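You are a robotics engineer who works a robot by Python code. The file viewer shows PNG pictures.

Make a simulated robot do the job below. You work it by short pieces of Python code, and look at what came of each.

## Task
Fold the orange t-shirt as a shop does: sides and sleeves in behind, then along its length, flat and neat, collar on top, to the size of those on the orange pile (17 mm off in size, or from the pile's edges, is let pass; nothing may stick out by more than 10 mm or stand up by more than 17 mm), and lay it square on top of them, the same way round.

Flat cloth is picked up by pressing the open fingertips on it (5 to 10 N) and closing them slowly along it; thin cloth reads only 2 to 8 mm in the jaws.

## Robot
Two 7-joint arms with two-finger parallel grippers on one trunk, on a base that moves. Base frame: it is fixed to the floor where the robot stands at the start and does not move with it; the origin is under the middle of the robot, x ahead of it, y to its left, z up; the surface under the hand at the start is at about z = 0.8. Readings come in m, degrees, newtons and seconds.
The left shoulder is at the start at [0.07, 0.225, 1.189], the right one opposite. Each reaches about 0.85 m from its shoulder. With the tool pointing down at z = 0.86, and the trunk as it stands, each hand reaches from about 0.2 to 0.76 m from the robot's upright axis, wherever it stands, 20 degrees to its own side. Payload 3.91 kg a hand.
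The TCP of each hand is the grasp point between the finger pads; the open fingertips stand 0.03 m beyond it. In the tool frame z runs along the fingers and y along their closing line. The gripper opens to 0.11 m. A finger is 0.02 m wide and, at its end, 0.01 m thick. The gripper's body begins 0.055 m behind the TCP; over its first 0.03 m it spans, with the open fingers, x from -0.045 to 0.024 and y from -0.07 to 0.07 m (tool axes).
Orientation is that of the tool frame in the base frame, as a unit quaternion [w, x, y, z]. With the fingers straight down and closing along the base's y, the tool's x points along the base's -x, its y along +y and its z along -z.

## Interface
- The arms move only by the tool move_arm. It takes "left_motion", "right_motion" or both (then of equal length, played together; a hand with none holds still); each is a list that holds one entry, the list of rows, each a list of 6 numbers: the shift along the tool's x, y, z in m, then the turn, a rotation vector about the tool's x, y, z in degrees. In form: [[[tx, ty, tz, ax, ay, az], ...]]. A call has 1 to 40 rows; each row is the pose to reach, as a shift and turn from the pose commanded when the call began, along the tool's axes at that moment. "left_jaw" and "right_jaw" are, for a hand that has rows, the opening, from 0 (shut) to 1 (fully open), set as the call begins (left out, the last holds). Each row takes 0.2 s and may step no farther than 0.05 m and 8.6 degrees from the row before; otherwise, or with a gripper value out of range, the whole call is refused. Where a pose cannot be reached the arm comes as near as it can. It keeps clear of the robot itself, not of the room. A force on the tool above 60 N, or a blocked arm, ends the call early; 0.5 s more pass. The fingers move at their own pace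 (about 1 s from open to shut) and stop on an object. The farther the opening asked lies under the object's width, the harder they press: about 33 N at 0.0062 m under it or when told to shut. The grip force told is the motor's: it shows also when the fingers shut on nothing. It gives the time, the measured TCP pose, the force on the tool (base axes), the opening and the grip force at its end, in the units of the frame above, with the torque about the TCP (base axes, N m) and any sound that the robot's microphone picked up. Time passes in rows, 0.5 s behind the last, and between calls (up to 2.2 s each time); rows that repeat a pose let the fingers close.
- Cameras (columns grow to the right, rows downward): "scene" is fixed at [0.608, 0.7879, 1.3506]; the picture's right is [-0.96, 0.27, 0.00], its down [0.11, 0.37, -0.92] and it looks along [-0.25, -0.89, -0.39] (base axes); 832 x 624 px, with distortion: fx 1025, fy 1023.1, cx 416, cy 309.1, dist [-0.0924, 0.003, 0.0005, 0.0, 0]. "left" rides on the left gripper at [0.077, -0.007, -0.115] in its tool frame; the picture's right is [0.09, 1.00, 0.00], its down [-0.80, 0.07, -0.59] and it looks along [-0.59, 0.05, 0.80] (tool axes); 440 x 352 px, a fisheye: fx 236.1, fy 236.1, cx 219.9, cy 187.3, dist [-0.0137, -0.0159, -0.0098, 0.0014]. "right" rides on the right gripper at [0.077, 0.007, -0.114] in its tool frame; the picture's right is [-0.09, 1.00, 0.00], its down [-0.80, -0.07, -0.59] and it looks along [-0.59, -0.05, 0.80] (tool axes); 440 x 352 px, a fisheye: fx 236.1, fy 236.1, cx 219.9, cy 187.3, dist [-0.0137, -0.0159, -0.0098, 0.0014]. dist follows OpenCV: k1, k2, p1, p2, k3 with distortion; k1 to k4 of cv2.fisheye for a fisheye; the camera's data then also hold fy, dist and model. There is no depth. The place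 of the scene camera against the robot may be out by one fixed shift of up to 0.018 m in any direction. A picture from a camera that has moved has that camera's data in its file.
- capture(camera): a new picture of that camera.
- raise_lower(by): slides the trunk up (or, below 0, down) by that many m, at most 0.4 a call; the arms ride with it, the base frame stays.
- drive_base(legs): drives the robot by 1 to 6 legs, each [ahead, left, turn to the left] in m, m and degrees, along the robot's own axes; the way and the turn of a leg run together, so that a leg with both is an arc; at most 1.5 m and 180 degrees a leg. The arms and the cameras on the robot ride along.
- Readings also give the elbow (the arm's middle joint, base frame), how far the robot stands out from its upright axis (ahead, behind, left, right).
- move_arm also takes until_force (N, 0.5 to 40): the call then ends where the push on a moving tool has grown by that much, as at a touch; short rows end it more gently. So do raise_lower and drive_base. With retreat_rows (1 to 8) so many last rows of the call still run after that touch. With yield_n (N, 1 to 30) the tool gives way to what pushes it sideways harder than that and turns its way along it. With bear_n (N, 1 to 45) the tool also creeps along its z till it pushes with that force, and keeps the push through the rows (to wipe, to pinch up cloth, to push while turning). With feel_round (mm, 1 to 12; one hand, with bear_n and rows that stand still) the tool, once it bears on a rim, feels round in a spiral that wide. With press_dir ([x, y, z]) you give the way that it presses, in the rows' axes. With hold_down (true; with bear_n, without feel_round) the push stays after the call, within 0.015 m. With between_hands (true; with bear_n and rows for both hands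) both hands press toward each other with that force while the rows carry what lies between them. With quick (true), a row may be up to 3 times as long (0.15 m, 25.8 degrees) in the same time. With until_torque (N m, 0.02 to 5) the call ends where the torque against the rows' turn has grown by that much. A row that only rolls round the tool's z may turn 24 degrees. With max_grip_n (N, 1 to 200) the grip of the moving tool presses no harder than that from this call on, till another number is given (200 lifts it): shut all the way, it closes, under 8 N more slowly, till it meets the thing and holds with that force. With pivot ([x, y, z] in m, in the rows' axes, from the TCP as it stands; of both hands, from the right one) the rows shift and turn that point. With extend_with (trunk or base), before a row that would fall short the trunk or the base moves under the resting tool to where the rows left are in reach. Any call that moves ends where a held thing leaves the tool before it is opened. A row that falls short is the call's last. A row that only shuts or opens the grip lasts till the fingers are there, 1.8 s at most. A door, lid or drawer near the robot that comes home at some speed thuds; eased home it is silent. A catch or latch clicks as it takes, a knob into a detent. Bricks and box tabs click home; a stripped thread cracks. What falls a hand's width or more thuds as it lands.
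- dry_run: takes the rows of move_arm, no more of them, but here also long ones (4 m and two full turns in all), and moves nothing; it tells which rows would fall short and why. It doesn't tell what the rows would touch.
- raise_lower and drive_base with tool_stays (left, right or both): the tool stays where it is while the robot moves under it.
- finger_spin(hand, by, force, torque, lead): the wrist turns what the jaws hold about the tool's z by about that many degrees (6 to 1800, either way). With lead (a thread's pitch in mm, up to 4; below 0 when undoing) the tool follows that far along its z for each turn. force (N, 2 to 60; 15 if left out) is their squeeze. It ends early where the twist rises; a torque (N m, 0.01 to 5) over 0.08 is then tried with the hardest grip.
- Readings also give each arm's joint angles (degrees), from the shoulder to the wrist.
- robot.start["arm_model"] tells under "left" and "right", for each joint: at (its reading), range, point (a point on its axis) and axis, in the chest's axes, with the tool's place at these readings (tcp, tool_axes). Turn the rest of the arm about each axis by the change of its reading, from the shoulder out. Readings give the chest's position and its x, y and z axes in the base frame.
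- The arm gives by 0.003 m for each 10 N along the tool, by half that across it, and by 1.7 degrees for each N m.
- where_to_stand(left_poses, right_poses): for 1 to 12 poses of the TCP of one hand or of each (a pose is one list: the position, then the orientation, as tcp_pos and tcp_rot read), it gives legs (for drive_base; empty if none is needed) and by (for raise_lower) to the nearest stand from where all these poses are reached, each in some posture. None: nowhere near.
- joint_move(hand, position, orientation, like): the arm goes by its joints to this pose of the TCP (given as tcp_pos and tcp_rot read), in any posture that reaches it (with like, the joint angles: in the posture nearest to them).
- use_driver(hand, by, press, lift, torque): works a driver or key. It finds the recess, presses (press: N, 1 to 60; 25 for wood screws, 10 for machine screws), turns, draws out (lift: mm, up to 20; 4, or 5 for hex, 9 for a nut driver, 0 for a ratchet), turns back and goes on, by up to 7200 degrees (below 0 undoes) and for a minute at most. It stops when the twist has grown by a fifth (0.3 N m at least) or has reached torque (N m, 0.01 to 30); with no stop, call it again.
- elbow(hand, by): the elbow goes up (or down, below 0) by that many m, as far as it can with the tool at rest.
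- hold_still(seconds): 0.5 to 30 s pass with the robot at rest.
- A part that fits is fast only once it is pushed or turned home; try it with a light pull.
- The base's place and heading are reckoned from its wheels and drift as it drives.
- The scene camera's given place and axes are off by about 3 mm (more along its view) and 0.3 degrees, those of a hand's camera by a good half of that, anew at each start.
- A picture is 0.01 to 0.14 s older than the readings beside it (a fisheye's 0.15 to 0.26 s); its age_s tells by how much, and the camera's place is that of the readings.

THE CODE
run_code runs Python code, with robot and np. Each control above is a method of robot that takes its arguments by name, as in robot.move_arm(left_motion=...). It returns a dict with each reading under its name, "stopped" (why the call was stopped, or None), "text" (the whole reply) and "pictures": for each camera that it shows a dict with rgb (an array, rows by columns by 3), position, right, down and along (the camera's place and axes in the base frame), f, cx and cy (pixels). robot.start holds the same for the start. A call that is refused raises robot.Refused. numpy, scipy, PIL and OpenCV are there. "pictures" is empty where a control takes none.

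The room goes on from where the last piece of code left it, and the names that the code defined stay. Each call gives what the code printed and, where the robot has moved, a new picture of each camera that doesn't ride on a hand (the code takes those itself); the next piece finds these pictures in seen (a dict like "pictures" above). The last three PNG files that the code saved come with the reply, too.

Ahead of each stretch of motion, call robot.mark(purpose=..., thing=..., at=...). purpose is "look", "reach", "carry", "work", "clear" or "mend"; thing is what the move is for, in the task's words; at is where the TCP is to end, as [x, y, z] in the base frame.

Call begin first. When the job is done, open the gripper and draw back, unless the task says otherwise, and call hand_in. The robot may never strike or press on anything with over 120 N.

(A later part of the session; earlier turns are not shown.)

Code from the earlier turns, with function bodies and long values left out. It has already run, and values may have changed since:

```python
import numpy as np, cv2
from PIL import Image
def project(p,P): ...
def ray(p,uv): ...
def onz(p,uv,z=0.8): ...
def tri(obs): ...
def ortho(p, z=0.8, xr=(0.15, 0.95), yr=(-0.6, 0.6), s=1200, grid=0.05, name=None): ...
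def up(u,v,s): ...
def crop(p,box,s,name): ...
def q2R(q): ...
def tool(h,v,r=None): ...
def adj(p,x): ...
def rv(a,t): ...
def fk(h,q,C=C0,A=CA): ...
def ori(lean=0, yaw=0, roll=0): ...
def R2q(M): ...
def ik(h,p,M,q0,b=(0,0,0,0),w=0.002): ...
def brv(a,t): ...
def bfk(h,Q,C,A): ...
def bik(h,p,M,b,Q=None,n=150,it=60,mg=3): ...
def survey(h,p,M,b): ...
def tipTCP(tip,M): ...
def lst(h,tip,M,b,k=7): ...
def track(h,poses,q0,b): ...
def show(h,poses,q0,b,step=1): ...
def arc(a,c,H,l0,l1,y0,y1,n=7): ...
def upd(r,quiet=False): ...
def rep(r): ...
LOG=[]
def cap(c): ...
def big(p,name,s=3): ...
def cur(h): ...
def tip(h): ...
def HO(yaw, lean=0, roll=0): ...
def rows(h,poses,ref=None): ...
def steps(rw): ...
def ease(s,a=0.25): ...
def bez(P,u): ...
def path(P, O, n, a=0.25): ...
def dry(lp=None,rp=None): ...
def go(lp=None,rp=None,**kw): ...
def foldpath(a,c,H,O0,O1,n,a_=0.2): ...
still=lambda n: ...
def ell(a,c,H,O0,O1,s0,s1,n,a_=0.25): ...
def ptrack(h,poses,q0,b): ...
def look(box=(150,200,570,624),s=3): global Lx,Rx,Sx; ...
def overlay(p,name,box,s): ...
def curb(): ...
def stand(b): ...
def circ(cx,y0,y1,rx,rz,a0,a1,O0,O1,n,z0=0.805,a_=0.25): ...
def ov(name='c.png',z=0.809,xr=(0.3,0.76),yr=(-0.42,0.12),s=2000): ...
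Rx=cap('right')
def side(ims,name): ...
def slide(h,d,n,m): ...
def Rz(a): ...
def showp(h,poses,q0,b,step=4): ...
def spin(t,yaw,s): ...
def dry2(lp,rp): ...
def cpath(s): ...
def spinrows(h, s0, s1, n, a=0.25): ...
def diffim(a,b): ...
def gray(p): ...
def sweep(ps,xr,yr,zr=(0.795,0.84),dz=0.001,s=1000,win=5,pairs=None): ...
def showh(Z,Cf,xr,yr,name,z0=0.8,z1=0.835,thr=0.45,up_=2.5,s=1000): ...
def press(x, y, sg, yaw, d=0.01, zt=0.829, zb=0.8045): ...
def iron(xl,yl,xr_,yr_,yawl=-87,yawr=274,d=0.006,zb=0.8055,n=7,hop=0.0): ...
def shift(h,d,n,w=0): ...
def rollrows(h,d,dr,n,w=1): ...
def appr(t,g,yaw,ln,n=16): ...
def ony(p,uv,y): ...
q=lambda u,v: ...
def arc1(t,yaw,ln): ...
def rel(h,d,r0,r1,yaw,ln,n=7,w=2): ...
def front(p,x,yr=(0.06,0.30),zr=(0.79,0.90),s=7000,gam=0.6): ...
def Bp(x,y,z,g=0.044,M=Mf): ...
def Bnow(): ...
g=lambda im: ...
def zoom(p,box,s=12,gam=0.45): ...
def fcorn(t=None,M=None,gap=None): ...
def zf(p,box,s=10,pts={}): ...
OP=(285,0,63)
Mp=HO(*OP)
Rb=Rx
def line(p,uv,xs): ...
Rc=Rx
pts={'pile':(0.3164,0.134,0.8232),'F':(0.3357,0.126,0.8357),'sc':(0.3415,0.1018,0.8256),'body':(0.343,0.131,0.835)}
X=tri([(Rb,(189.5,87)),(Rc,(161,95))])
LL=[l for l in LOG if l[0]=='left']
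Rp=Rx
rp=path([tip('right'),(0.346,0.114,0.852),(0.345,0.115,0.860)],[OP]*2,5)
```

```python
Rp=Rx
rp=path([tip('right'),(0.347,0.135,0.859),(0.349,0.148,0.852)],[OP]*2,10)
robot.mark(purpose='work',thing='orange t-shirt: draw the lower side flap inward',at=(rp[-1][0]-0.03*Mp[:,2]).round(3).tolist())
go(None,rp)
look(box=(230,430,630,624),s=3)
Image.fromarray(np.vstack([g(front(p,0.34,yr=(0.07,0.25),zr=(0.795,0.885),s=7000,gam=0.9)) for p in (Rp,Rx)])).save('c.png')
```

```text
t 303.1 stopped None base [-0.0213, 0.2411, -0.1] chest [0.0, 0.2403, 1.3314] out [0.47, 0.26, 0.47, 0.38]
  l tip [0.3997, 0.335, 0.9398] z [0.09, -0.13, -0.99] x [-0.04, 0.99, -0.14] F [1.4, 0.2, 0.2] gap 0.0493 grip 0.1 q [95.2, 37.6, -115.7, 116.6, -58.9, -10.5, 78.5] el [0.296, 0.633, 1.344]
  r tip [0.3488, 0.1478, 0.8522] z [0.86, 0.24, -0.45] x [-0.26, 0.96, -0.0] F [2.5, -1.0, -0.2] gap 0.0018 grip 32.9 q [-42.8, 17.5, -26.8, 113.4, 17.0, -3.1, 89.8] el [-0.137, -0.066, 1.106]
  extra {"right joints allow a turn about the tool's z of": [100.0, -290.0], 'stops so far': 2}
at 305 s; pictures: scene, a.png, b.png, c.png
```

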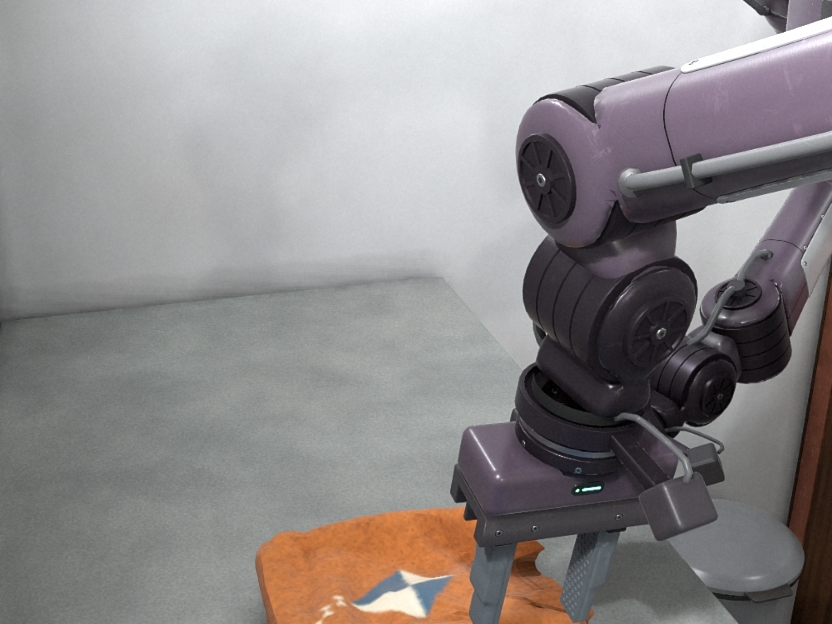

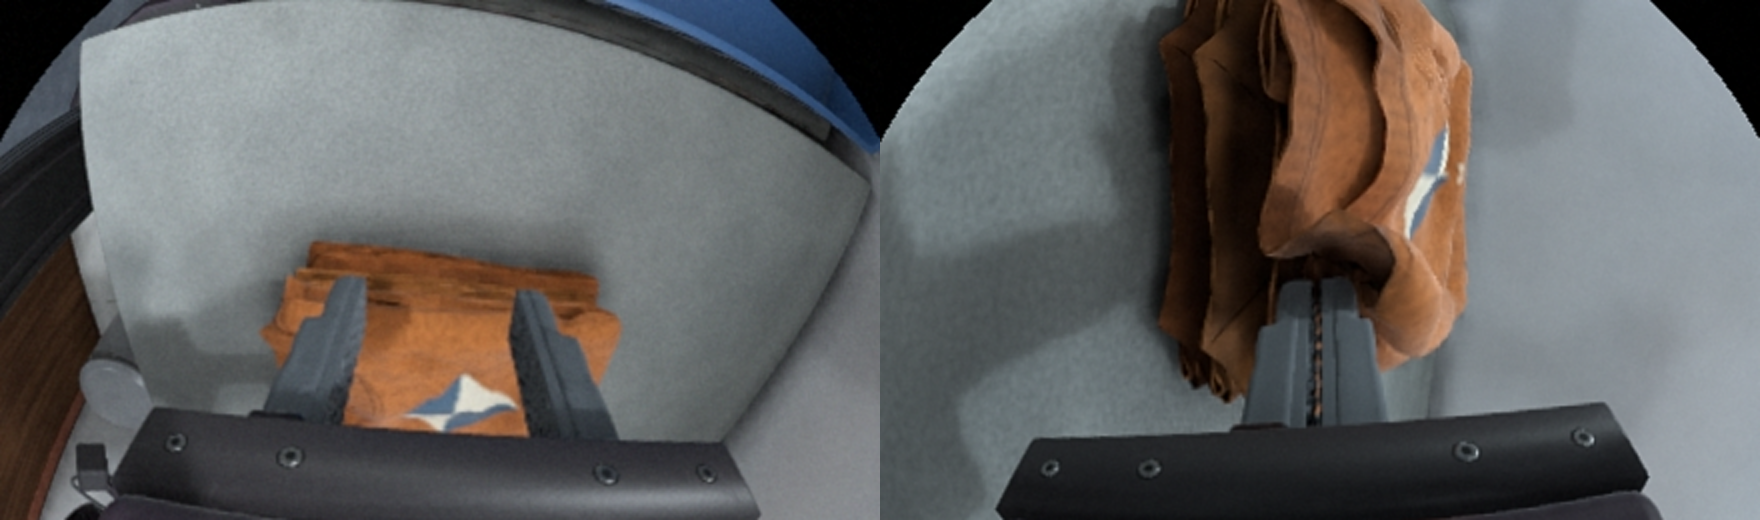

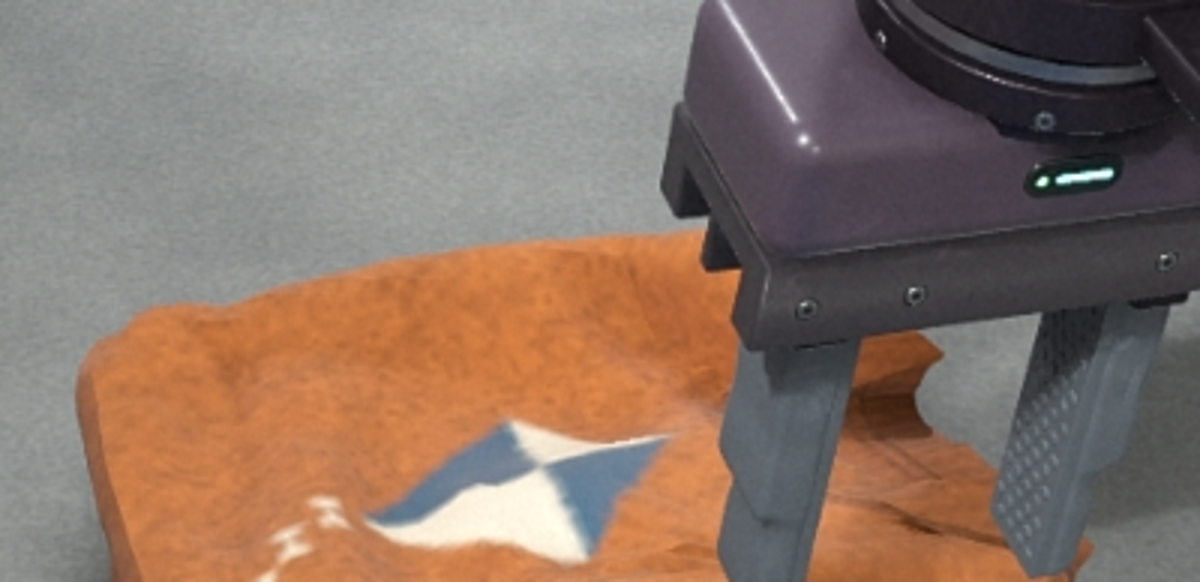

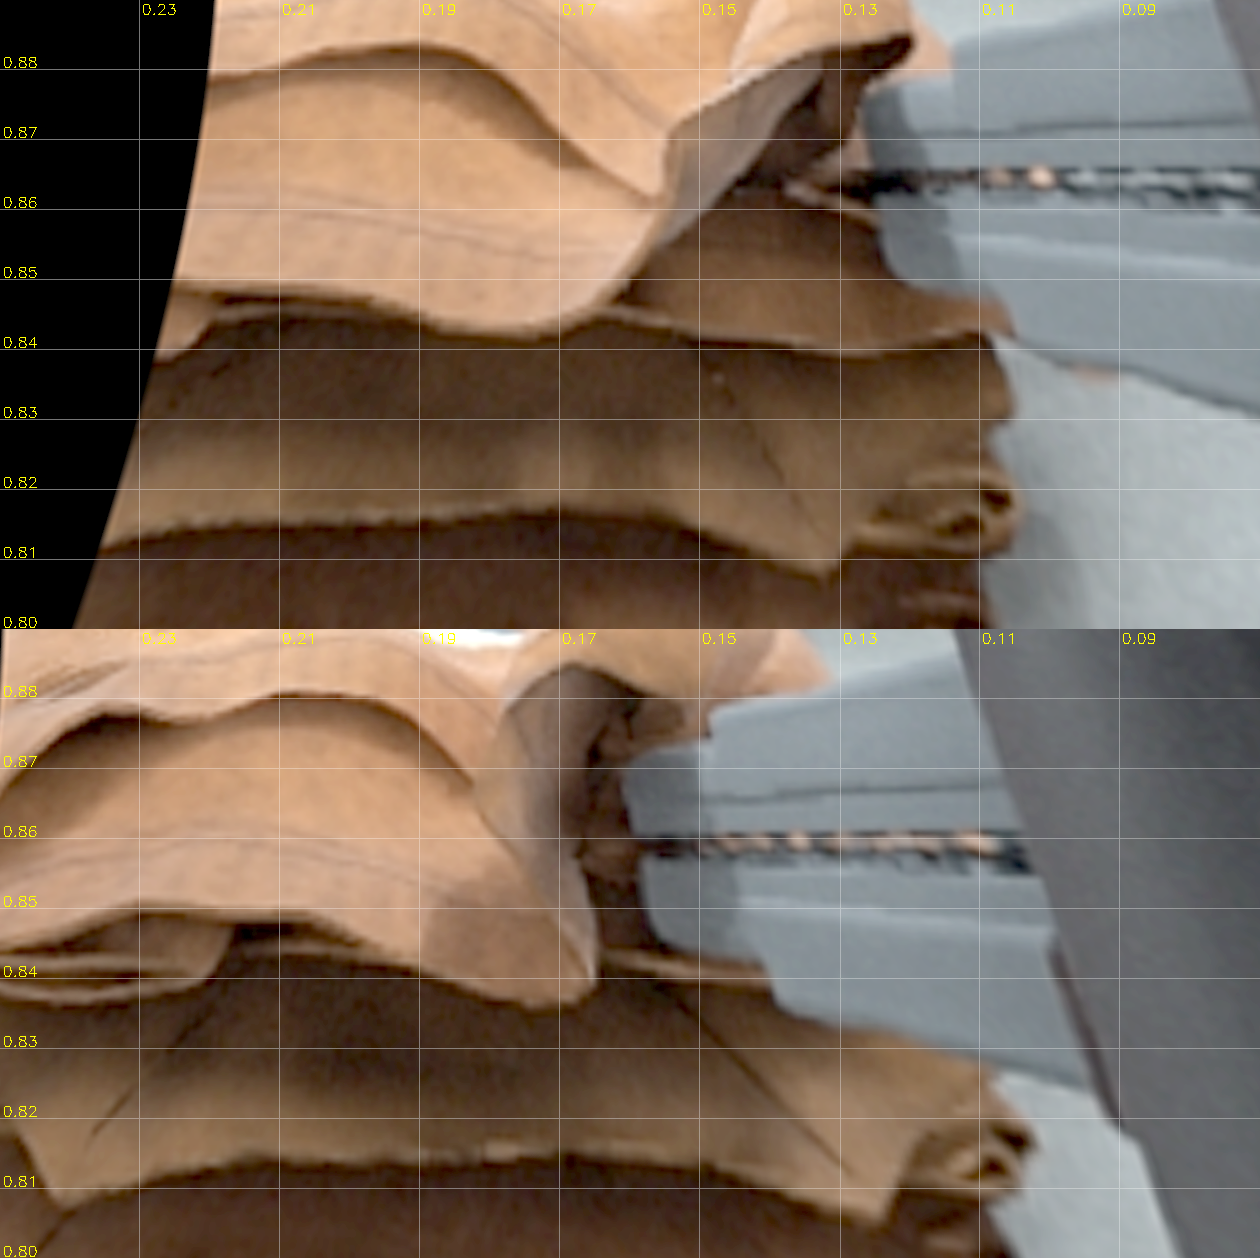

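```python
Rp=Rx
t0=tip('right')
p0=[(t0,Mp)]*3
p1=path([t0,t0+[-0.008,-0.002,0.005]],[OP]*2,3)
p2=path([p1[-1][0],(0.338,0.135,0.861),(0.338,0.112,0.861),(0.338,0.102,0.857)],[OP]*2,10)
rp=p0+p1+p2
robot.mark(purpose='work',thing='orange t-shirt: lay the shoulder back over the flap',at=(rp[-1][0]-0.03*Mp[:,2]).round(3).tolist())
go(None,rp,right_jaw=0.115)
look(box=(230,430,630,624),s=3)
Image.fromarray(np.vstack([g(front(p,0.34,yr=(0.06,0.24),zr=(0.795,0.895),s=7000,gam=0.9)) for p in (Rc,Rx)])).save('c.png')
```

```text
t 308.2 stopped None base [-0.0213, 0.2411, -0.1] chest [-0.0001, 0.2401, 1.3316] out [0.47, 0.26, 0.47, 0.41]
  l tip [0.3997, 0.3349, 0.9398] z [0.09, -0.13, -0.99] x [-0.04, 0.99, -0.14] F [1.4, 0.2, 0.2] gap 0.0493 grip 0.0 q [95.2, 37.6, -115.7, 116.6, -58.9, -10.6, 78.5] el [0.297, 0.633, 1.344]
  r tip [0.3379, 0.1018, 0.8571] z [0.86, 0.23, -0.45] x [-0.25, 0.97, -0.0] F [2.1, 0.8, -0.8] gap 0.0126 grip 0.1 q [-47.4, 23.6, -21.6, 116.4, 15.6, -1.4, 95.7] el [-0.146, -0.098, 1.128]
  extra {"right joints allow a turn about the tool's z of": [90.0, -290.0], 'stops so far': 2}
at 309 s; pictures: scene, a.png, b.png, c.png
```

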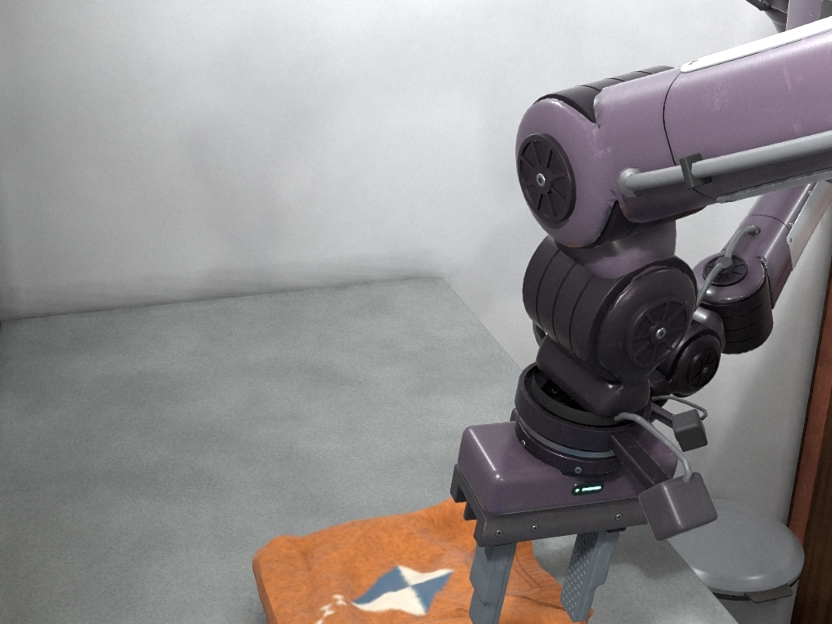

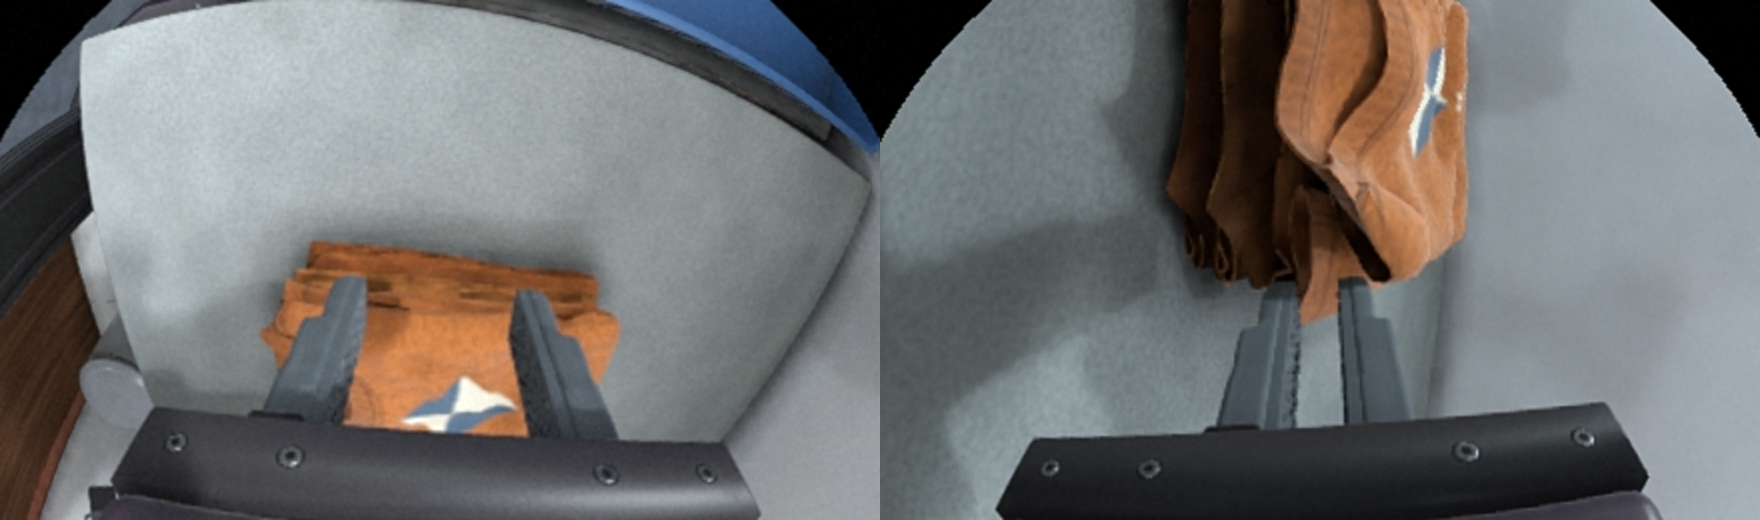

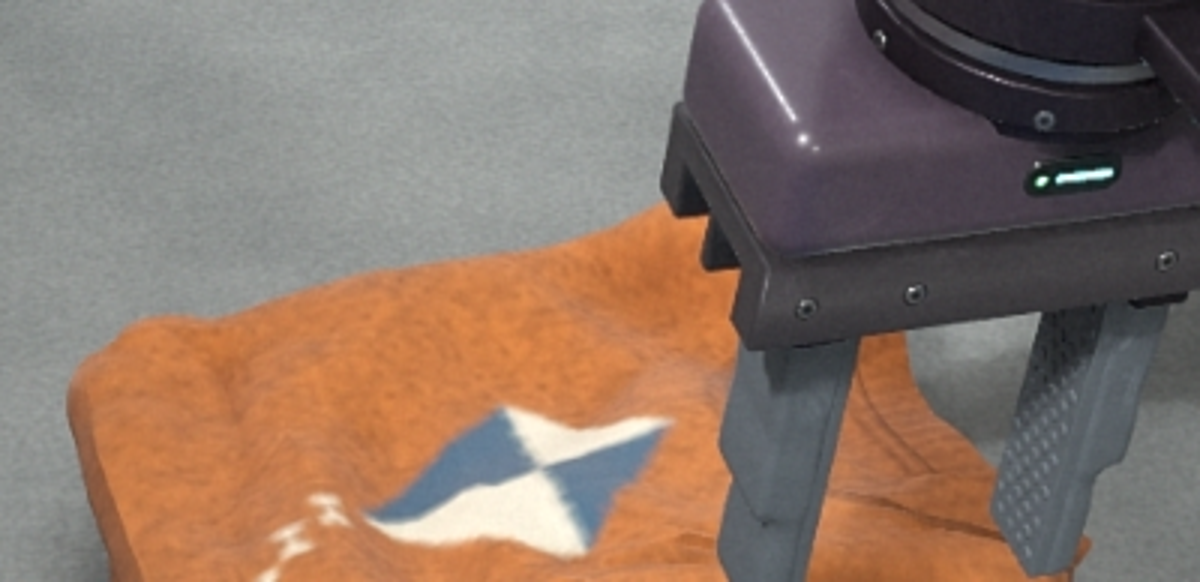

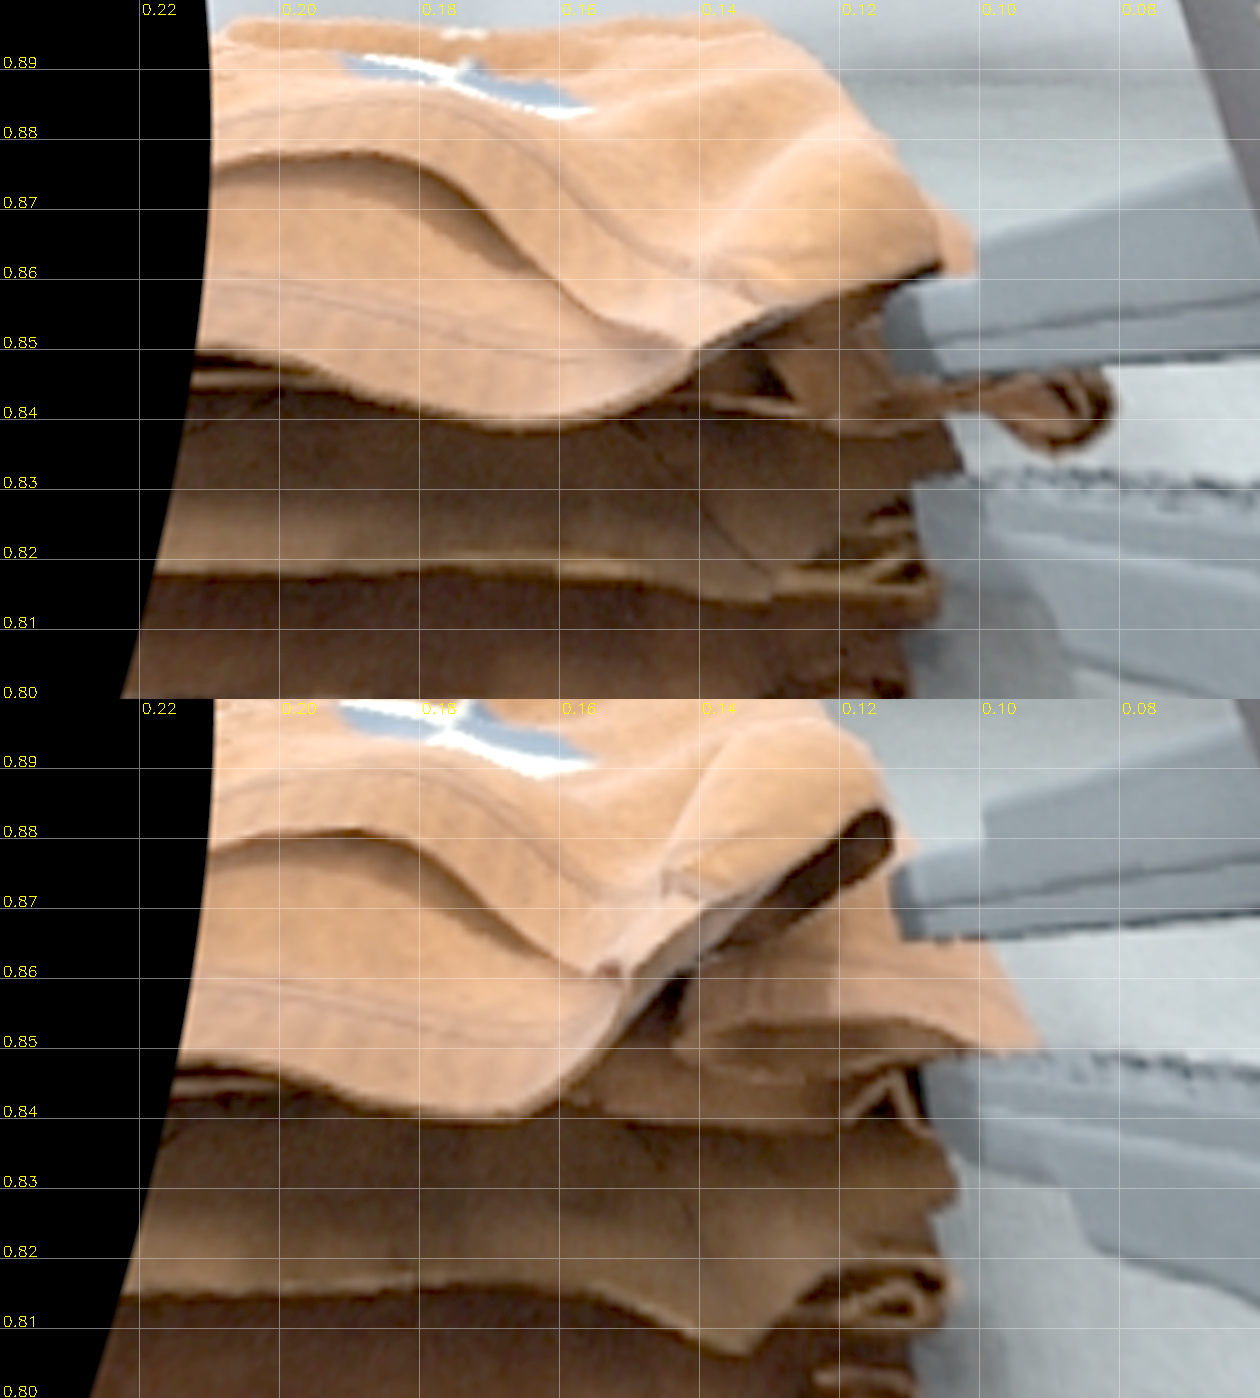

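```python
Rp=Rx
t0=tip('right')
rp=path([t0,(0.330,0.096,0.856),(0.312,0.085,0.848),(0.305,0.066,0.845)],[OP]*2,7)
robot.mark(purpose='clear',thing='orange t-shirt',at=(rp[-1][0]-0.03*Mp[:,2]).round(3).tolist())
go(None,rp)
look(box=(230,430,630,624),s=3)
print(Rx['position'])
Image.fromarray(np.vstack([g(front(p,0.34,yr=(0.06,0.24),zr=(0.795,0.895),s=7000,gam=0.9)) for p in (Rb,Rx)])).save('c.png')
```

```text
t 311.0 stopped None base [-0.0213, 0.2411, -0.1] chest [-0.0003, 0.2398, 1.3316] out [0.47, 0.26, 0.47, 0.43]
  l tip [0.3996, 0.3347, 0.9398] z [0.09, -0.13, -0.99] x [-0.04, 0.99, -0.14] F [1.4, 0.3, 0.2] gap 0.0493 grip 0.1 q [95.2, 37.6, -115.7, 116.6, -58.8, -10.5, 78.4] el [0.297, 0.633, 1.344]
  r tip [0.3047, 0.0661, 0.8448] z [0.86, 0.23, -0.46] x [-0.26, 0.97, 0.0] F [1.8, 2.3, -1.6] gap 0.0126 grip 0.1 q [-53.6, 27.7, -17.3, 115.7, 14.7, 4.8, 100.1] el [-0.158, -0.119, 1.156]
  extra {"right joints allow a turn about the tool's z of": [90.0, -290.0], 'stops so far': 2}
[0.1639 0.108  0.9174]
at 311 s; pictures: scene, a.png, b.png, c.png
```

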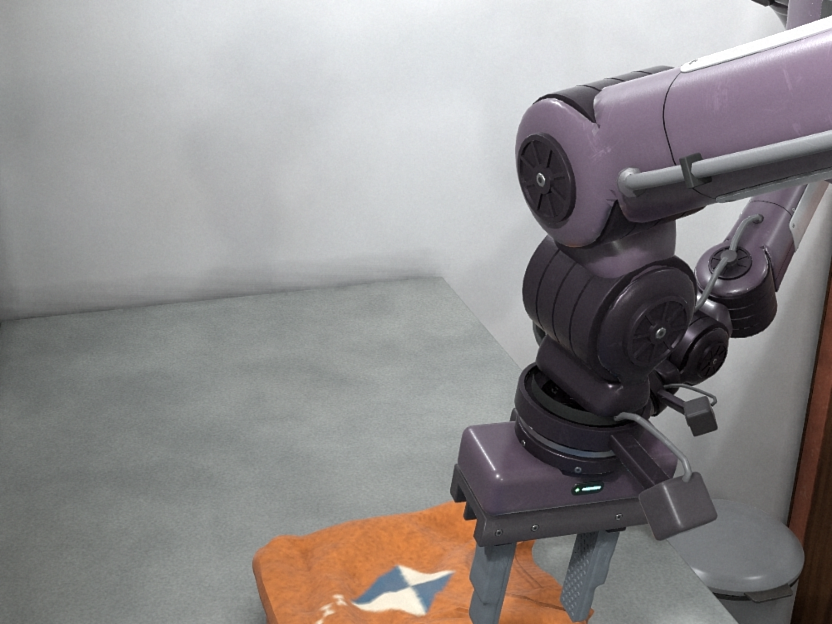

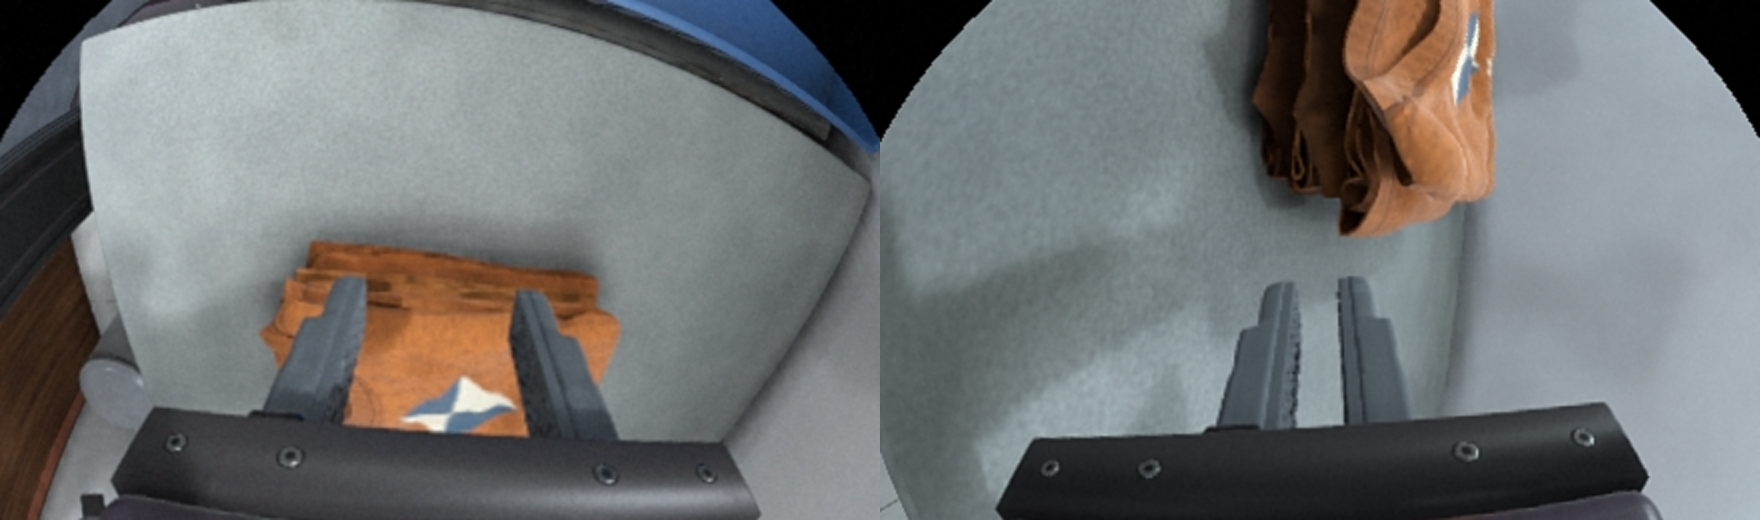

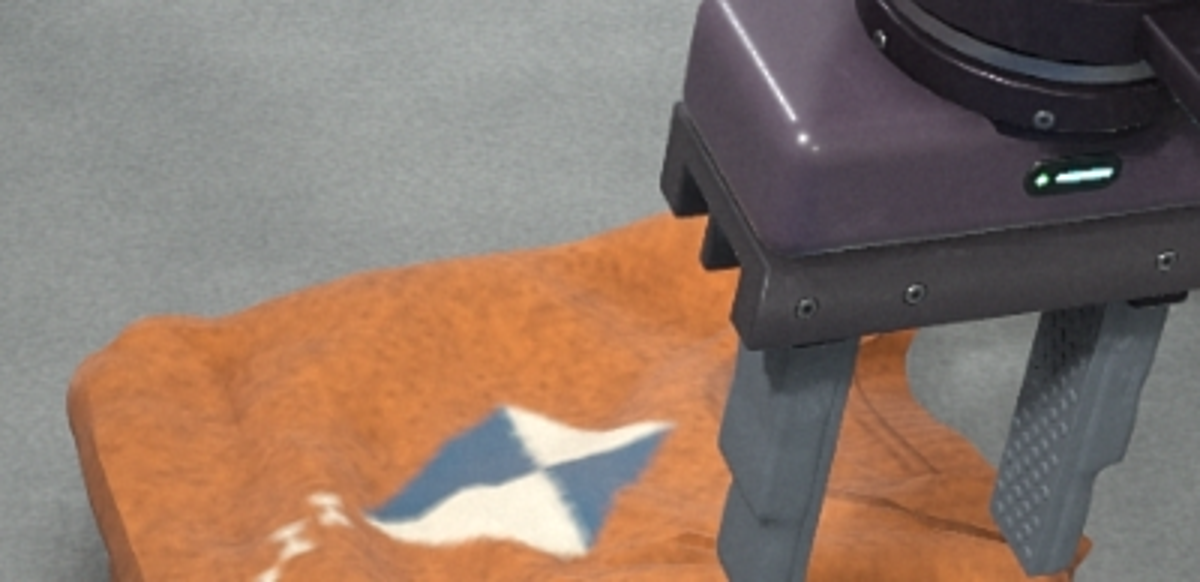

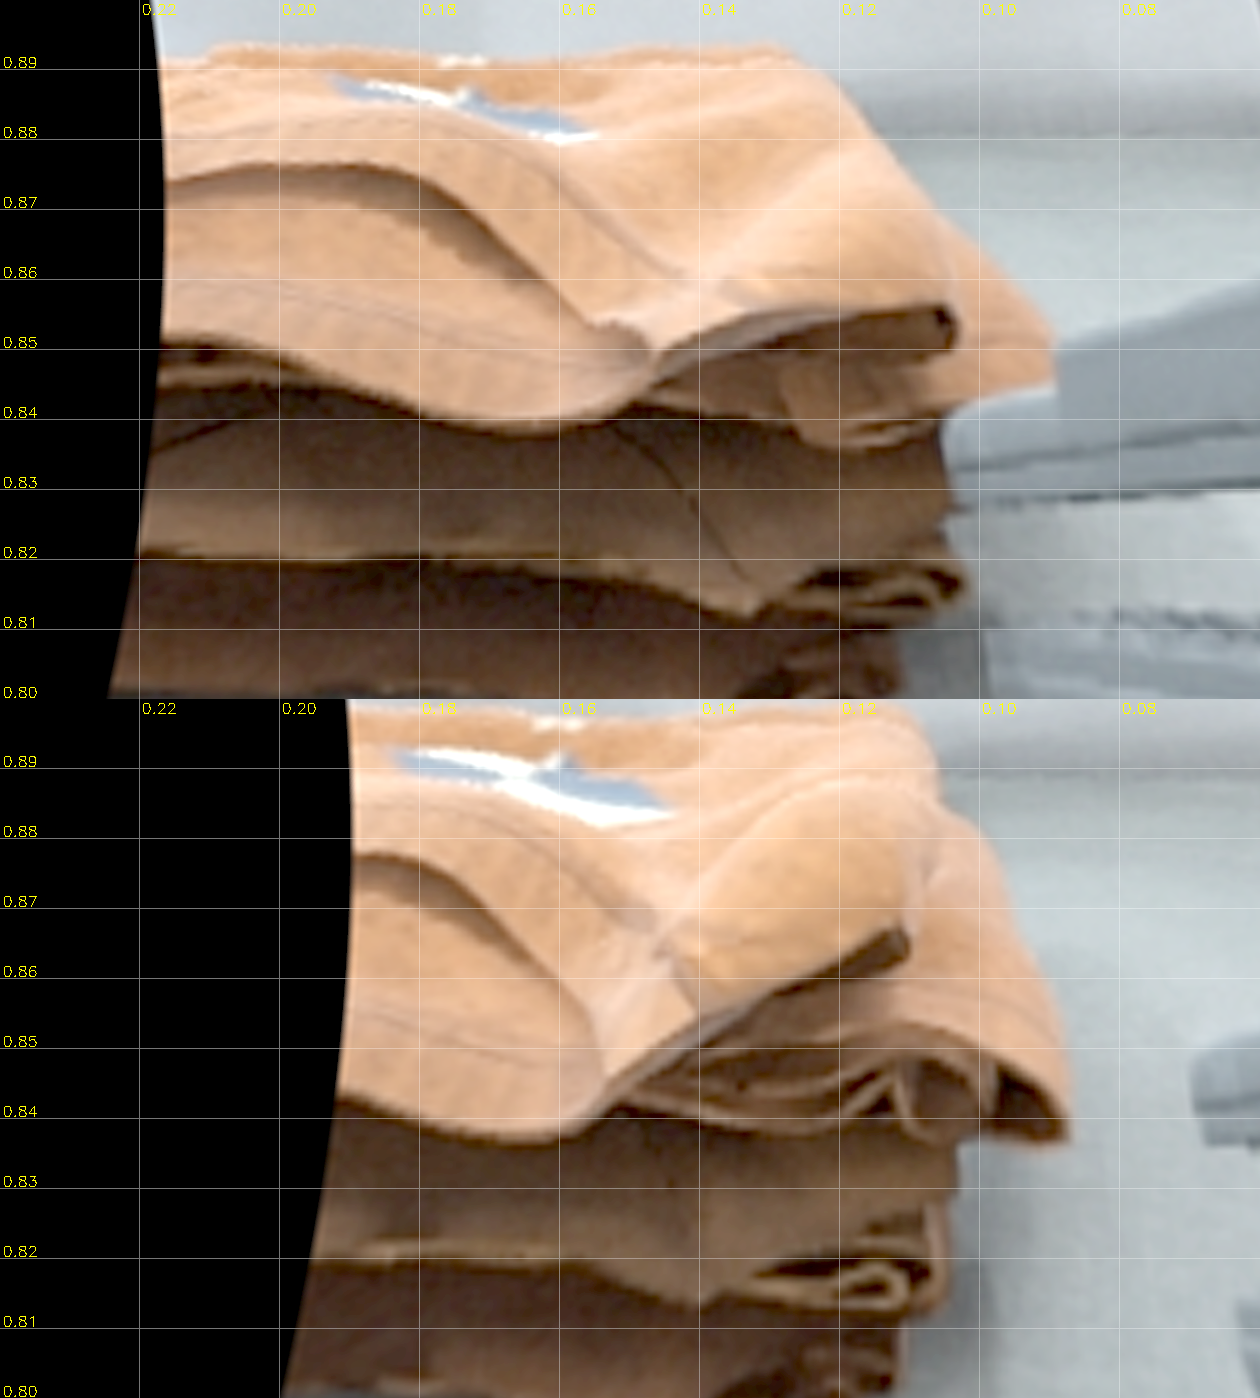

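```python
Rg=Rx
Image.fromarray(zoom(Rg,(200,20,310,130),11)).save('a.png')
Image.fromarray(zoom(Rp,(170,70,280,180),11)).save('b.png')
```

```text
at 311 s; pictures: a.png, b.png
```

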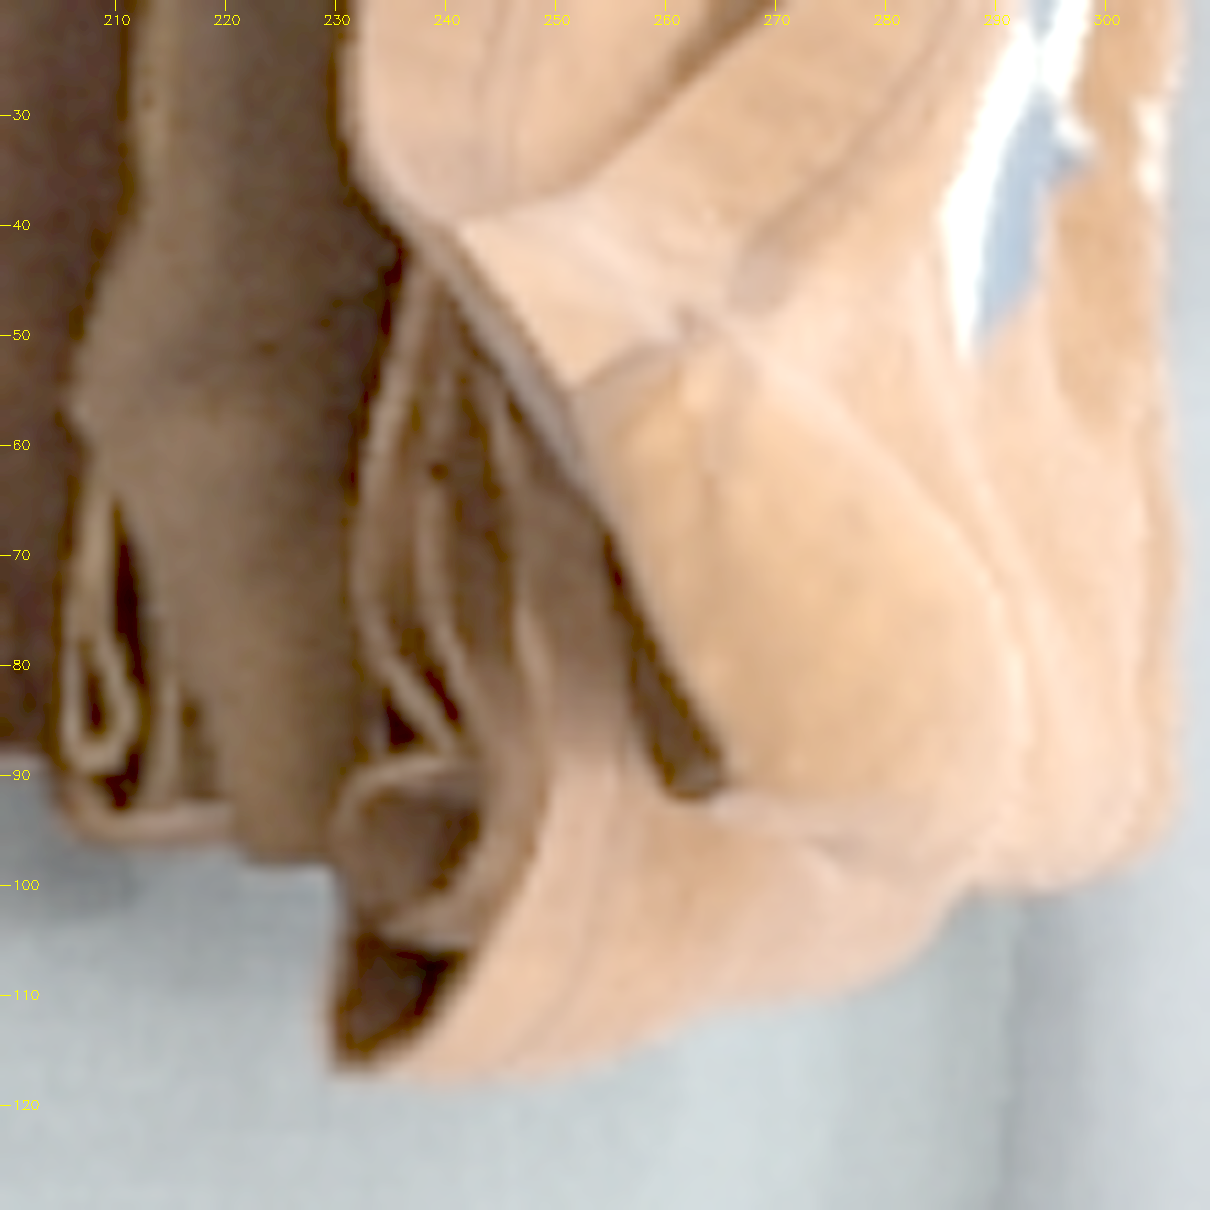

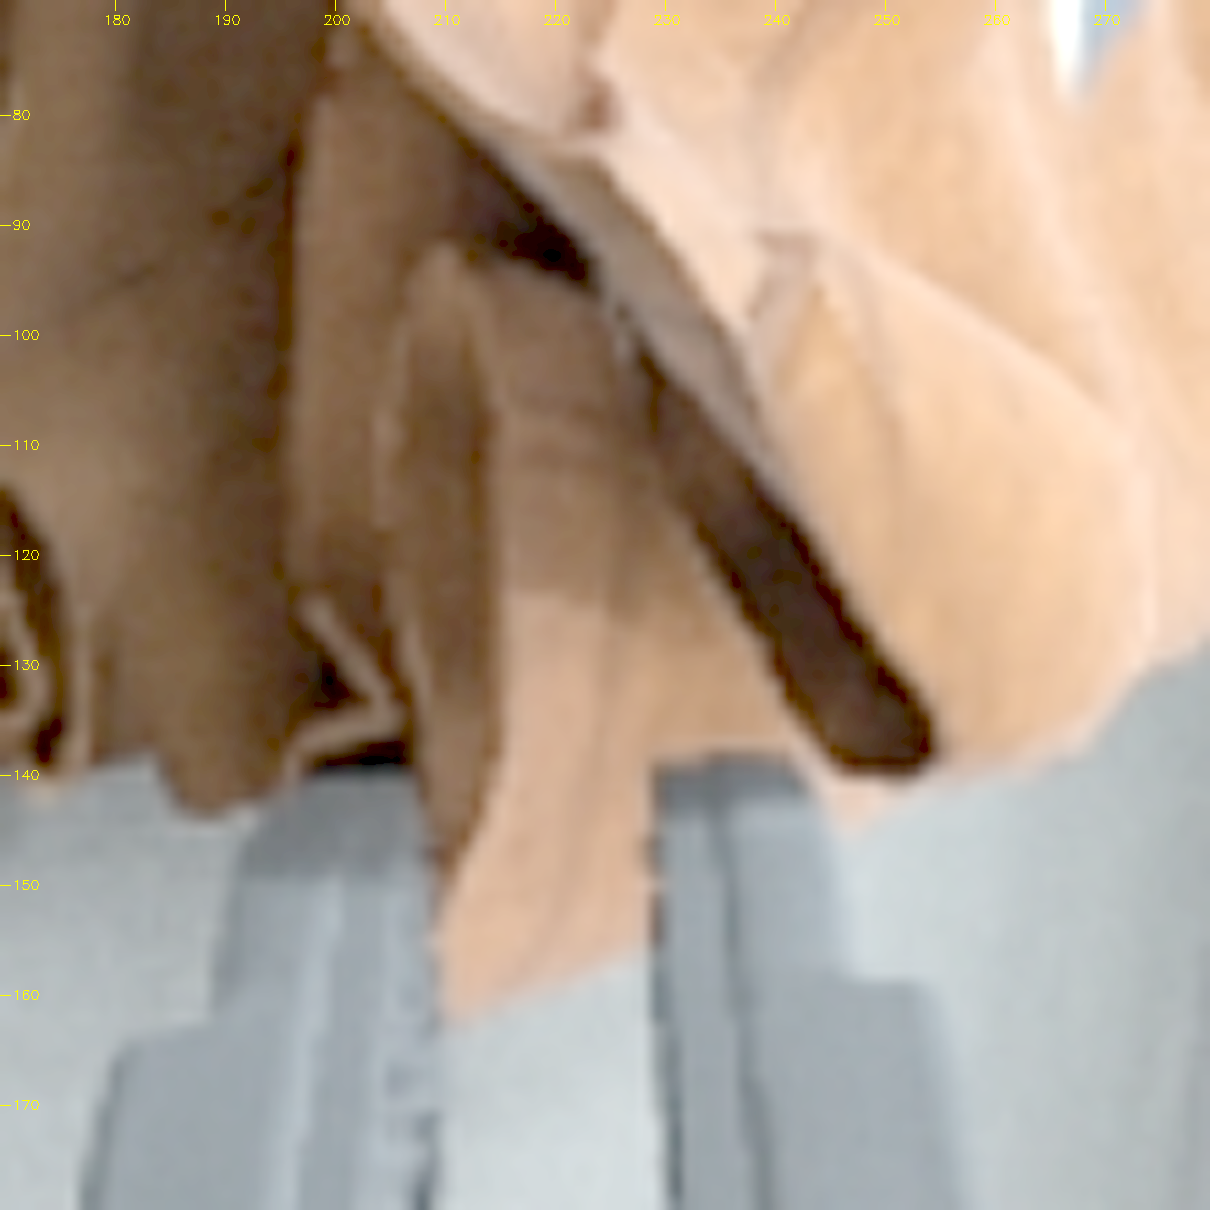

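```python
print('flap corner',tri([(Rp,(209.5,92)),(Rg,(242,50))]))
print('buckle',tri([(Rp,(205.5,134.5)),(Rg,(242,88))]))
print('pile corner',tri([(Rp,(188,143.5)),(Rg,(225,98))]))
for nm,uv in dict(body=(233,65),inner=(238.5,68),outer=(246,68),outerarch=(248.5,88),fold=(230,117),topcorner=(263,92),shoulder=(255,68),collartip=(239,40),collarlow=(232,32)).items(): print(nm,line(Rg,uv,(0.31,0.32,0.33,0.34,0.35)))
print()
for nm,uv in dict(body=(196,105),inner=(205,110),outer=(214,110),topcorner=(251,140)).items(): print(nm,line(Rp,uv,(0.31,0.32,0.33,0.34,0.35)))
```

```text
flap corner (array([0.34612535, 0.14456676, 0.84169292]), [0.0014, 0.0014])
buckle (array([0.34239535, 0.11271165, 0.84299493]), [0.0003, 0.0003])
pile corner (array([0.34267134, 0.10385928, 0.82773191]), [0.0007, 0.0007])
body [[0.31, 0.1275, 0.8496], [0.32, 0.1288, 0.845], [0.33, 0.1301, 0.8403], [0.34, 0.1314, 0.8357], [0.35, 0.1328, 0.8311]]
inner [[0.31, 0.1253, 0.8537], [0.32, 0.1265, 0.8493], [0.33, 0.1277, 0.8449], [0.34, 0.1289, 0.8406], [0.35, 0.1301, 0.8362]]
outer [[0.31, 0.1254, 0.8589], [0.32, 0.1266, 0.8549], [0.33, 0.1278, 0.8509], [0.34, 0.129, 0.8469], [0.35, 0.1302, 0.8429]]
outerarch [[0.31, 0.1119, 0.8613], [0.32, 0.1122, 0.8574], [0.33, 0.1125, 0.8536], [0.34, 0.1128, 0.8497], [0.35, 0.113, 0.8459]]
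fold [[0.31, 0.0914, 0.8489], [0.32, 0.0902, 0.8443], [0.33, 0.0891, 0.8396], [0.34, 0.088, 0.8349], [0.35, 0.0868, 0.8302]]
topcorner [[0.31, 0.1099, 0.8712], [0.32, 0.1101, 0.868], [0.33, 0.1102, 0.8649], [0.34, 0.1103, 0.8617], [0.35, 0.1105, 0.8586]]
shoulder [[0.31, 0.1256, 0.8651], [0.32, 0.1268, 0.8615], [0.33, 0.128, 0.8579], [0.34, 0.1292, 0.8544], [0.35, 0.1304, 0.8508]]
collartip [[0.31, 0.1453, 0.8533], [0.32, 0.1479, 0.8489], [0.33, 0.1505, 0.8445], [0.34, 0.153, 0.8401], [0.35, 0.1556, 0.8358]]
collarlow [[0.31, 0.1517, 0.848], [0.32, 0.1546, 0.8433], [0.33, 0.1576, 0.8385], [0.34, 0.1606, 0.8338], [0.35, 0.1636, 0.829]]

body [[0.31, 0.1364, 0.8552], [0.32, 0.1357, 0.8487], [0.33, 0.135, 0.8423], [0.34, 0.1343, 0.8358], [0.35, 0.1335, 0.8293]]
inner [[0.31, 0.1338, 0.8612], [0.32, 0.1329, 0.8552], [0.33, 0.1319, 0.8493], [0.34, 0.131, 0.8433], [0.35, 0.13, 0.8374]]
outer [[0.31, 0.1341, 0.8668], [0.32, 0.1332, 0.8614], [0.33, 0.1323, 0.8559], [0.34, 0.1314, 0.8505], [0.35, 0.1305, 0.845]]
topcorner [[0.31, 0.1202, 0.8889], [0.32, 0.1181, 0.8854], [0.33, 0.1159, 0.8819], [0.34, 0.1138, 0.8784], [0.35, 0.1116, 0.8749]]
at 311 s; pictures: none, as the robot has not moved
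```

```python
t0=tip('right')
p1=path([t0,(0.296,0.10,0.842),(0.296,0.118,0.840),(0.322,0.123,0.840),(0.333,0.126,0.8435)],[OP]*2,11)
print([t.round(4).tolist() for t,M in p1])
robot.mark(purpose='mend',thing='orange t-shirt (side seam of the lower flap)',at=(p1[-1][0]-0.03*Mp[:,2]).round(3).tolist())
go(None,p1,right_jaw=0.02)
Rh=cap('right')
p2=path([p1[-1][0],(0.340,0.1275,0.8475)],[OP]*2,4)
go(None,p2,right_jaw=0.115)
look(box=(230,430,630,624),s=3)
Image.fromarray(np.hstack([zf(p,(180,70,275,180),9,fcorn()) for p in (Rh,Rx)])).save('c.png')
```

```text
[[0.304, 0.0691, 0.8446], [0.3021, 0.0773, 0.8439], [0.3003, 0.0892, 0.8428], [0.3005, 0.1001, 0.8419], [0.3032, 0.1086, 0.8412], [0.308, 0.115, 0.8409], [0.3146, 0.1196, 0.841], [0.322, 0.1228, 0.8415], [0.3285, 0.1248, 0.8424], [0.332, 0.1257, 0.8432], [0.333, 0.126, 0.8435]]
t 313.4 stopped None base [-0.0213, 0.2411, -0.1] chest [-0.0001, 0.2402, 1.331] out [0.47, 0.26, 0.47, 0.39]
  l tip [0.3996, 0.335, 0.9398] z [0.09, -0.13, -0.99] x [-0.04, 0.99, -0.14] F [1.3, 0.3, 0.1] gap 0.0493 grip 0.0 q [95.3, 37.6, -115.6, 116.7, -58.9, -10.5, 78.5] el [0.296, 0.633, 1.344]
  r tip [0.3323, 0.127, 0.8441] z [0.86, 0.23, -0.45] x [-0.26, 0.97, -0.0] F [1.4, -1.4, -2.4] gap 0.0019 grip 0.1 q [-45.7, 20.3, -25.1, 113.3, 17.0, -0.2, 92.6] el [-0.144, -0.081, 1.118]
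  extra {"right joints allow a turn about the tool's z of": [90.0, -290.0], 'stops so far': 2}
t 314.4 stopped None base [-0.0213, 0.2411, -0.1] chest [-0.0001, 0.2402, 1.331] out [0.47, 0.26, 0.47, 0.39]
  l tip [0.3997, 0.335, 0.9398] z [0.09, -0.13, -0.99] x [-0.04, 0.99, -0.14] F [1.3, 0.3, 0.2] gap 0.0493 grip 0.0 q [95.3, 37.6, -115.6, 116.7, -58.9, -10.5, 78.5] el [0.296, 0.633, 1.344]
  r tip [0.3402, 0.1277, 0.8475] z [0.86, 0.23, -0.45] x [-0.26, 0.97, 0.0] F [0.6, -1.8, -3.1] gap 0.013 grip 0.1 q [-44.7, 20.1, -24.9, 113.8, 16.6, -1.6, 92.7] el [-0.141, -0.08, 1.114]
  extra {"right joints allow a turn about the tool's z of": [90.0, -290.0], 'stops so far': 2}
at 314 s; pictures: scene, a.png, b.png, c.png
```

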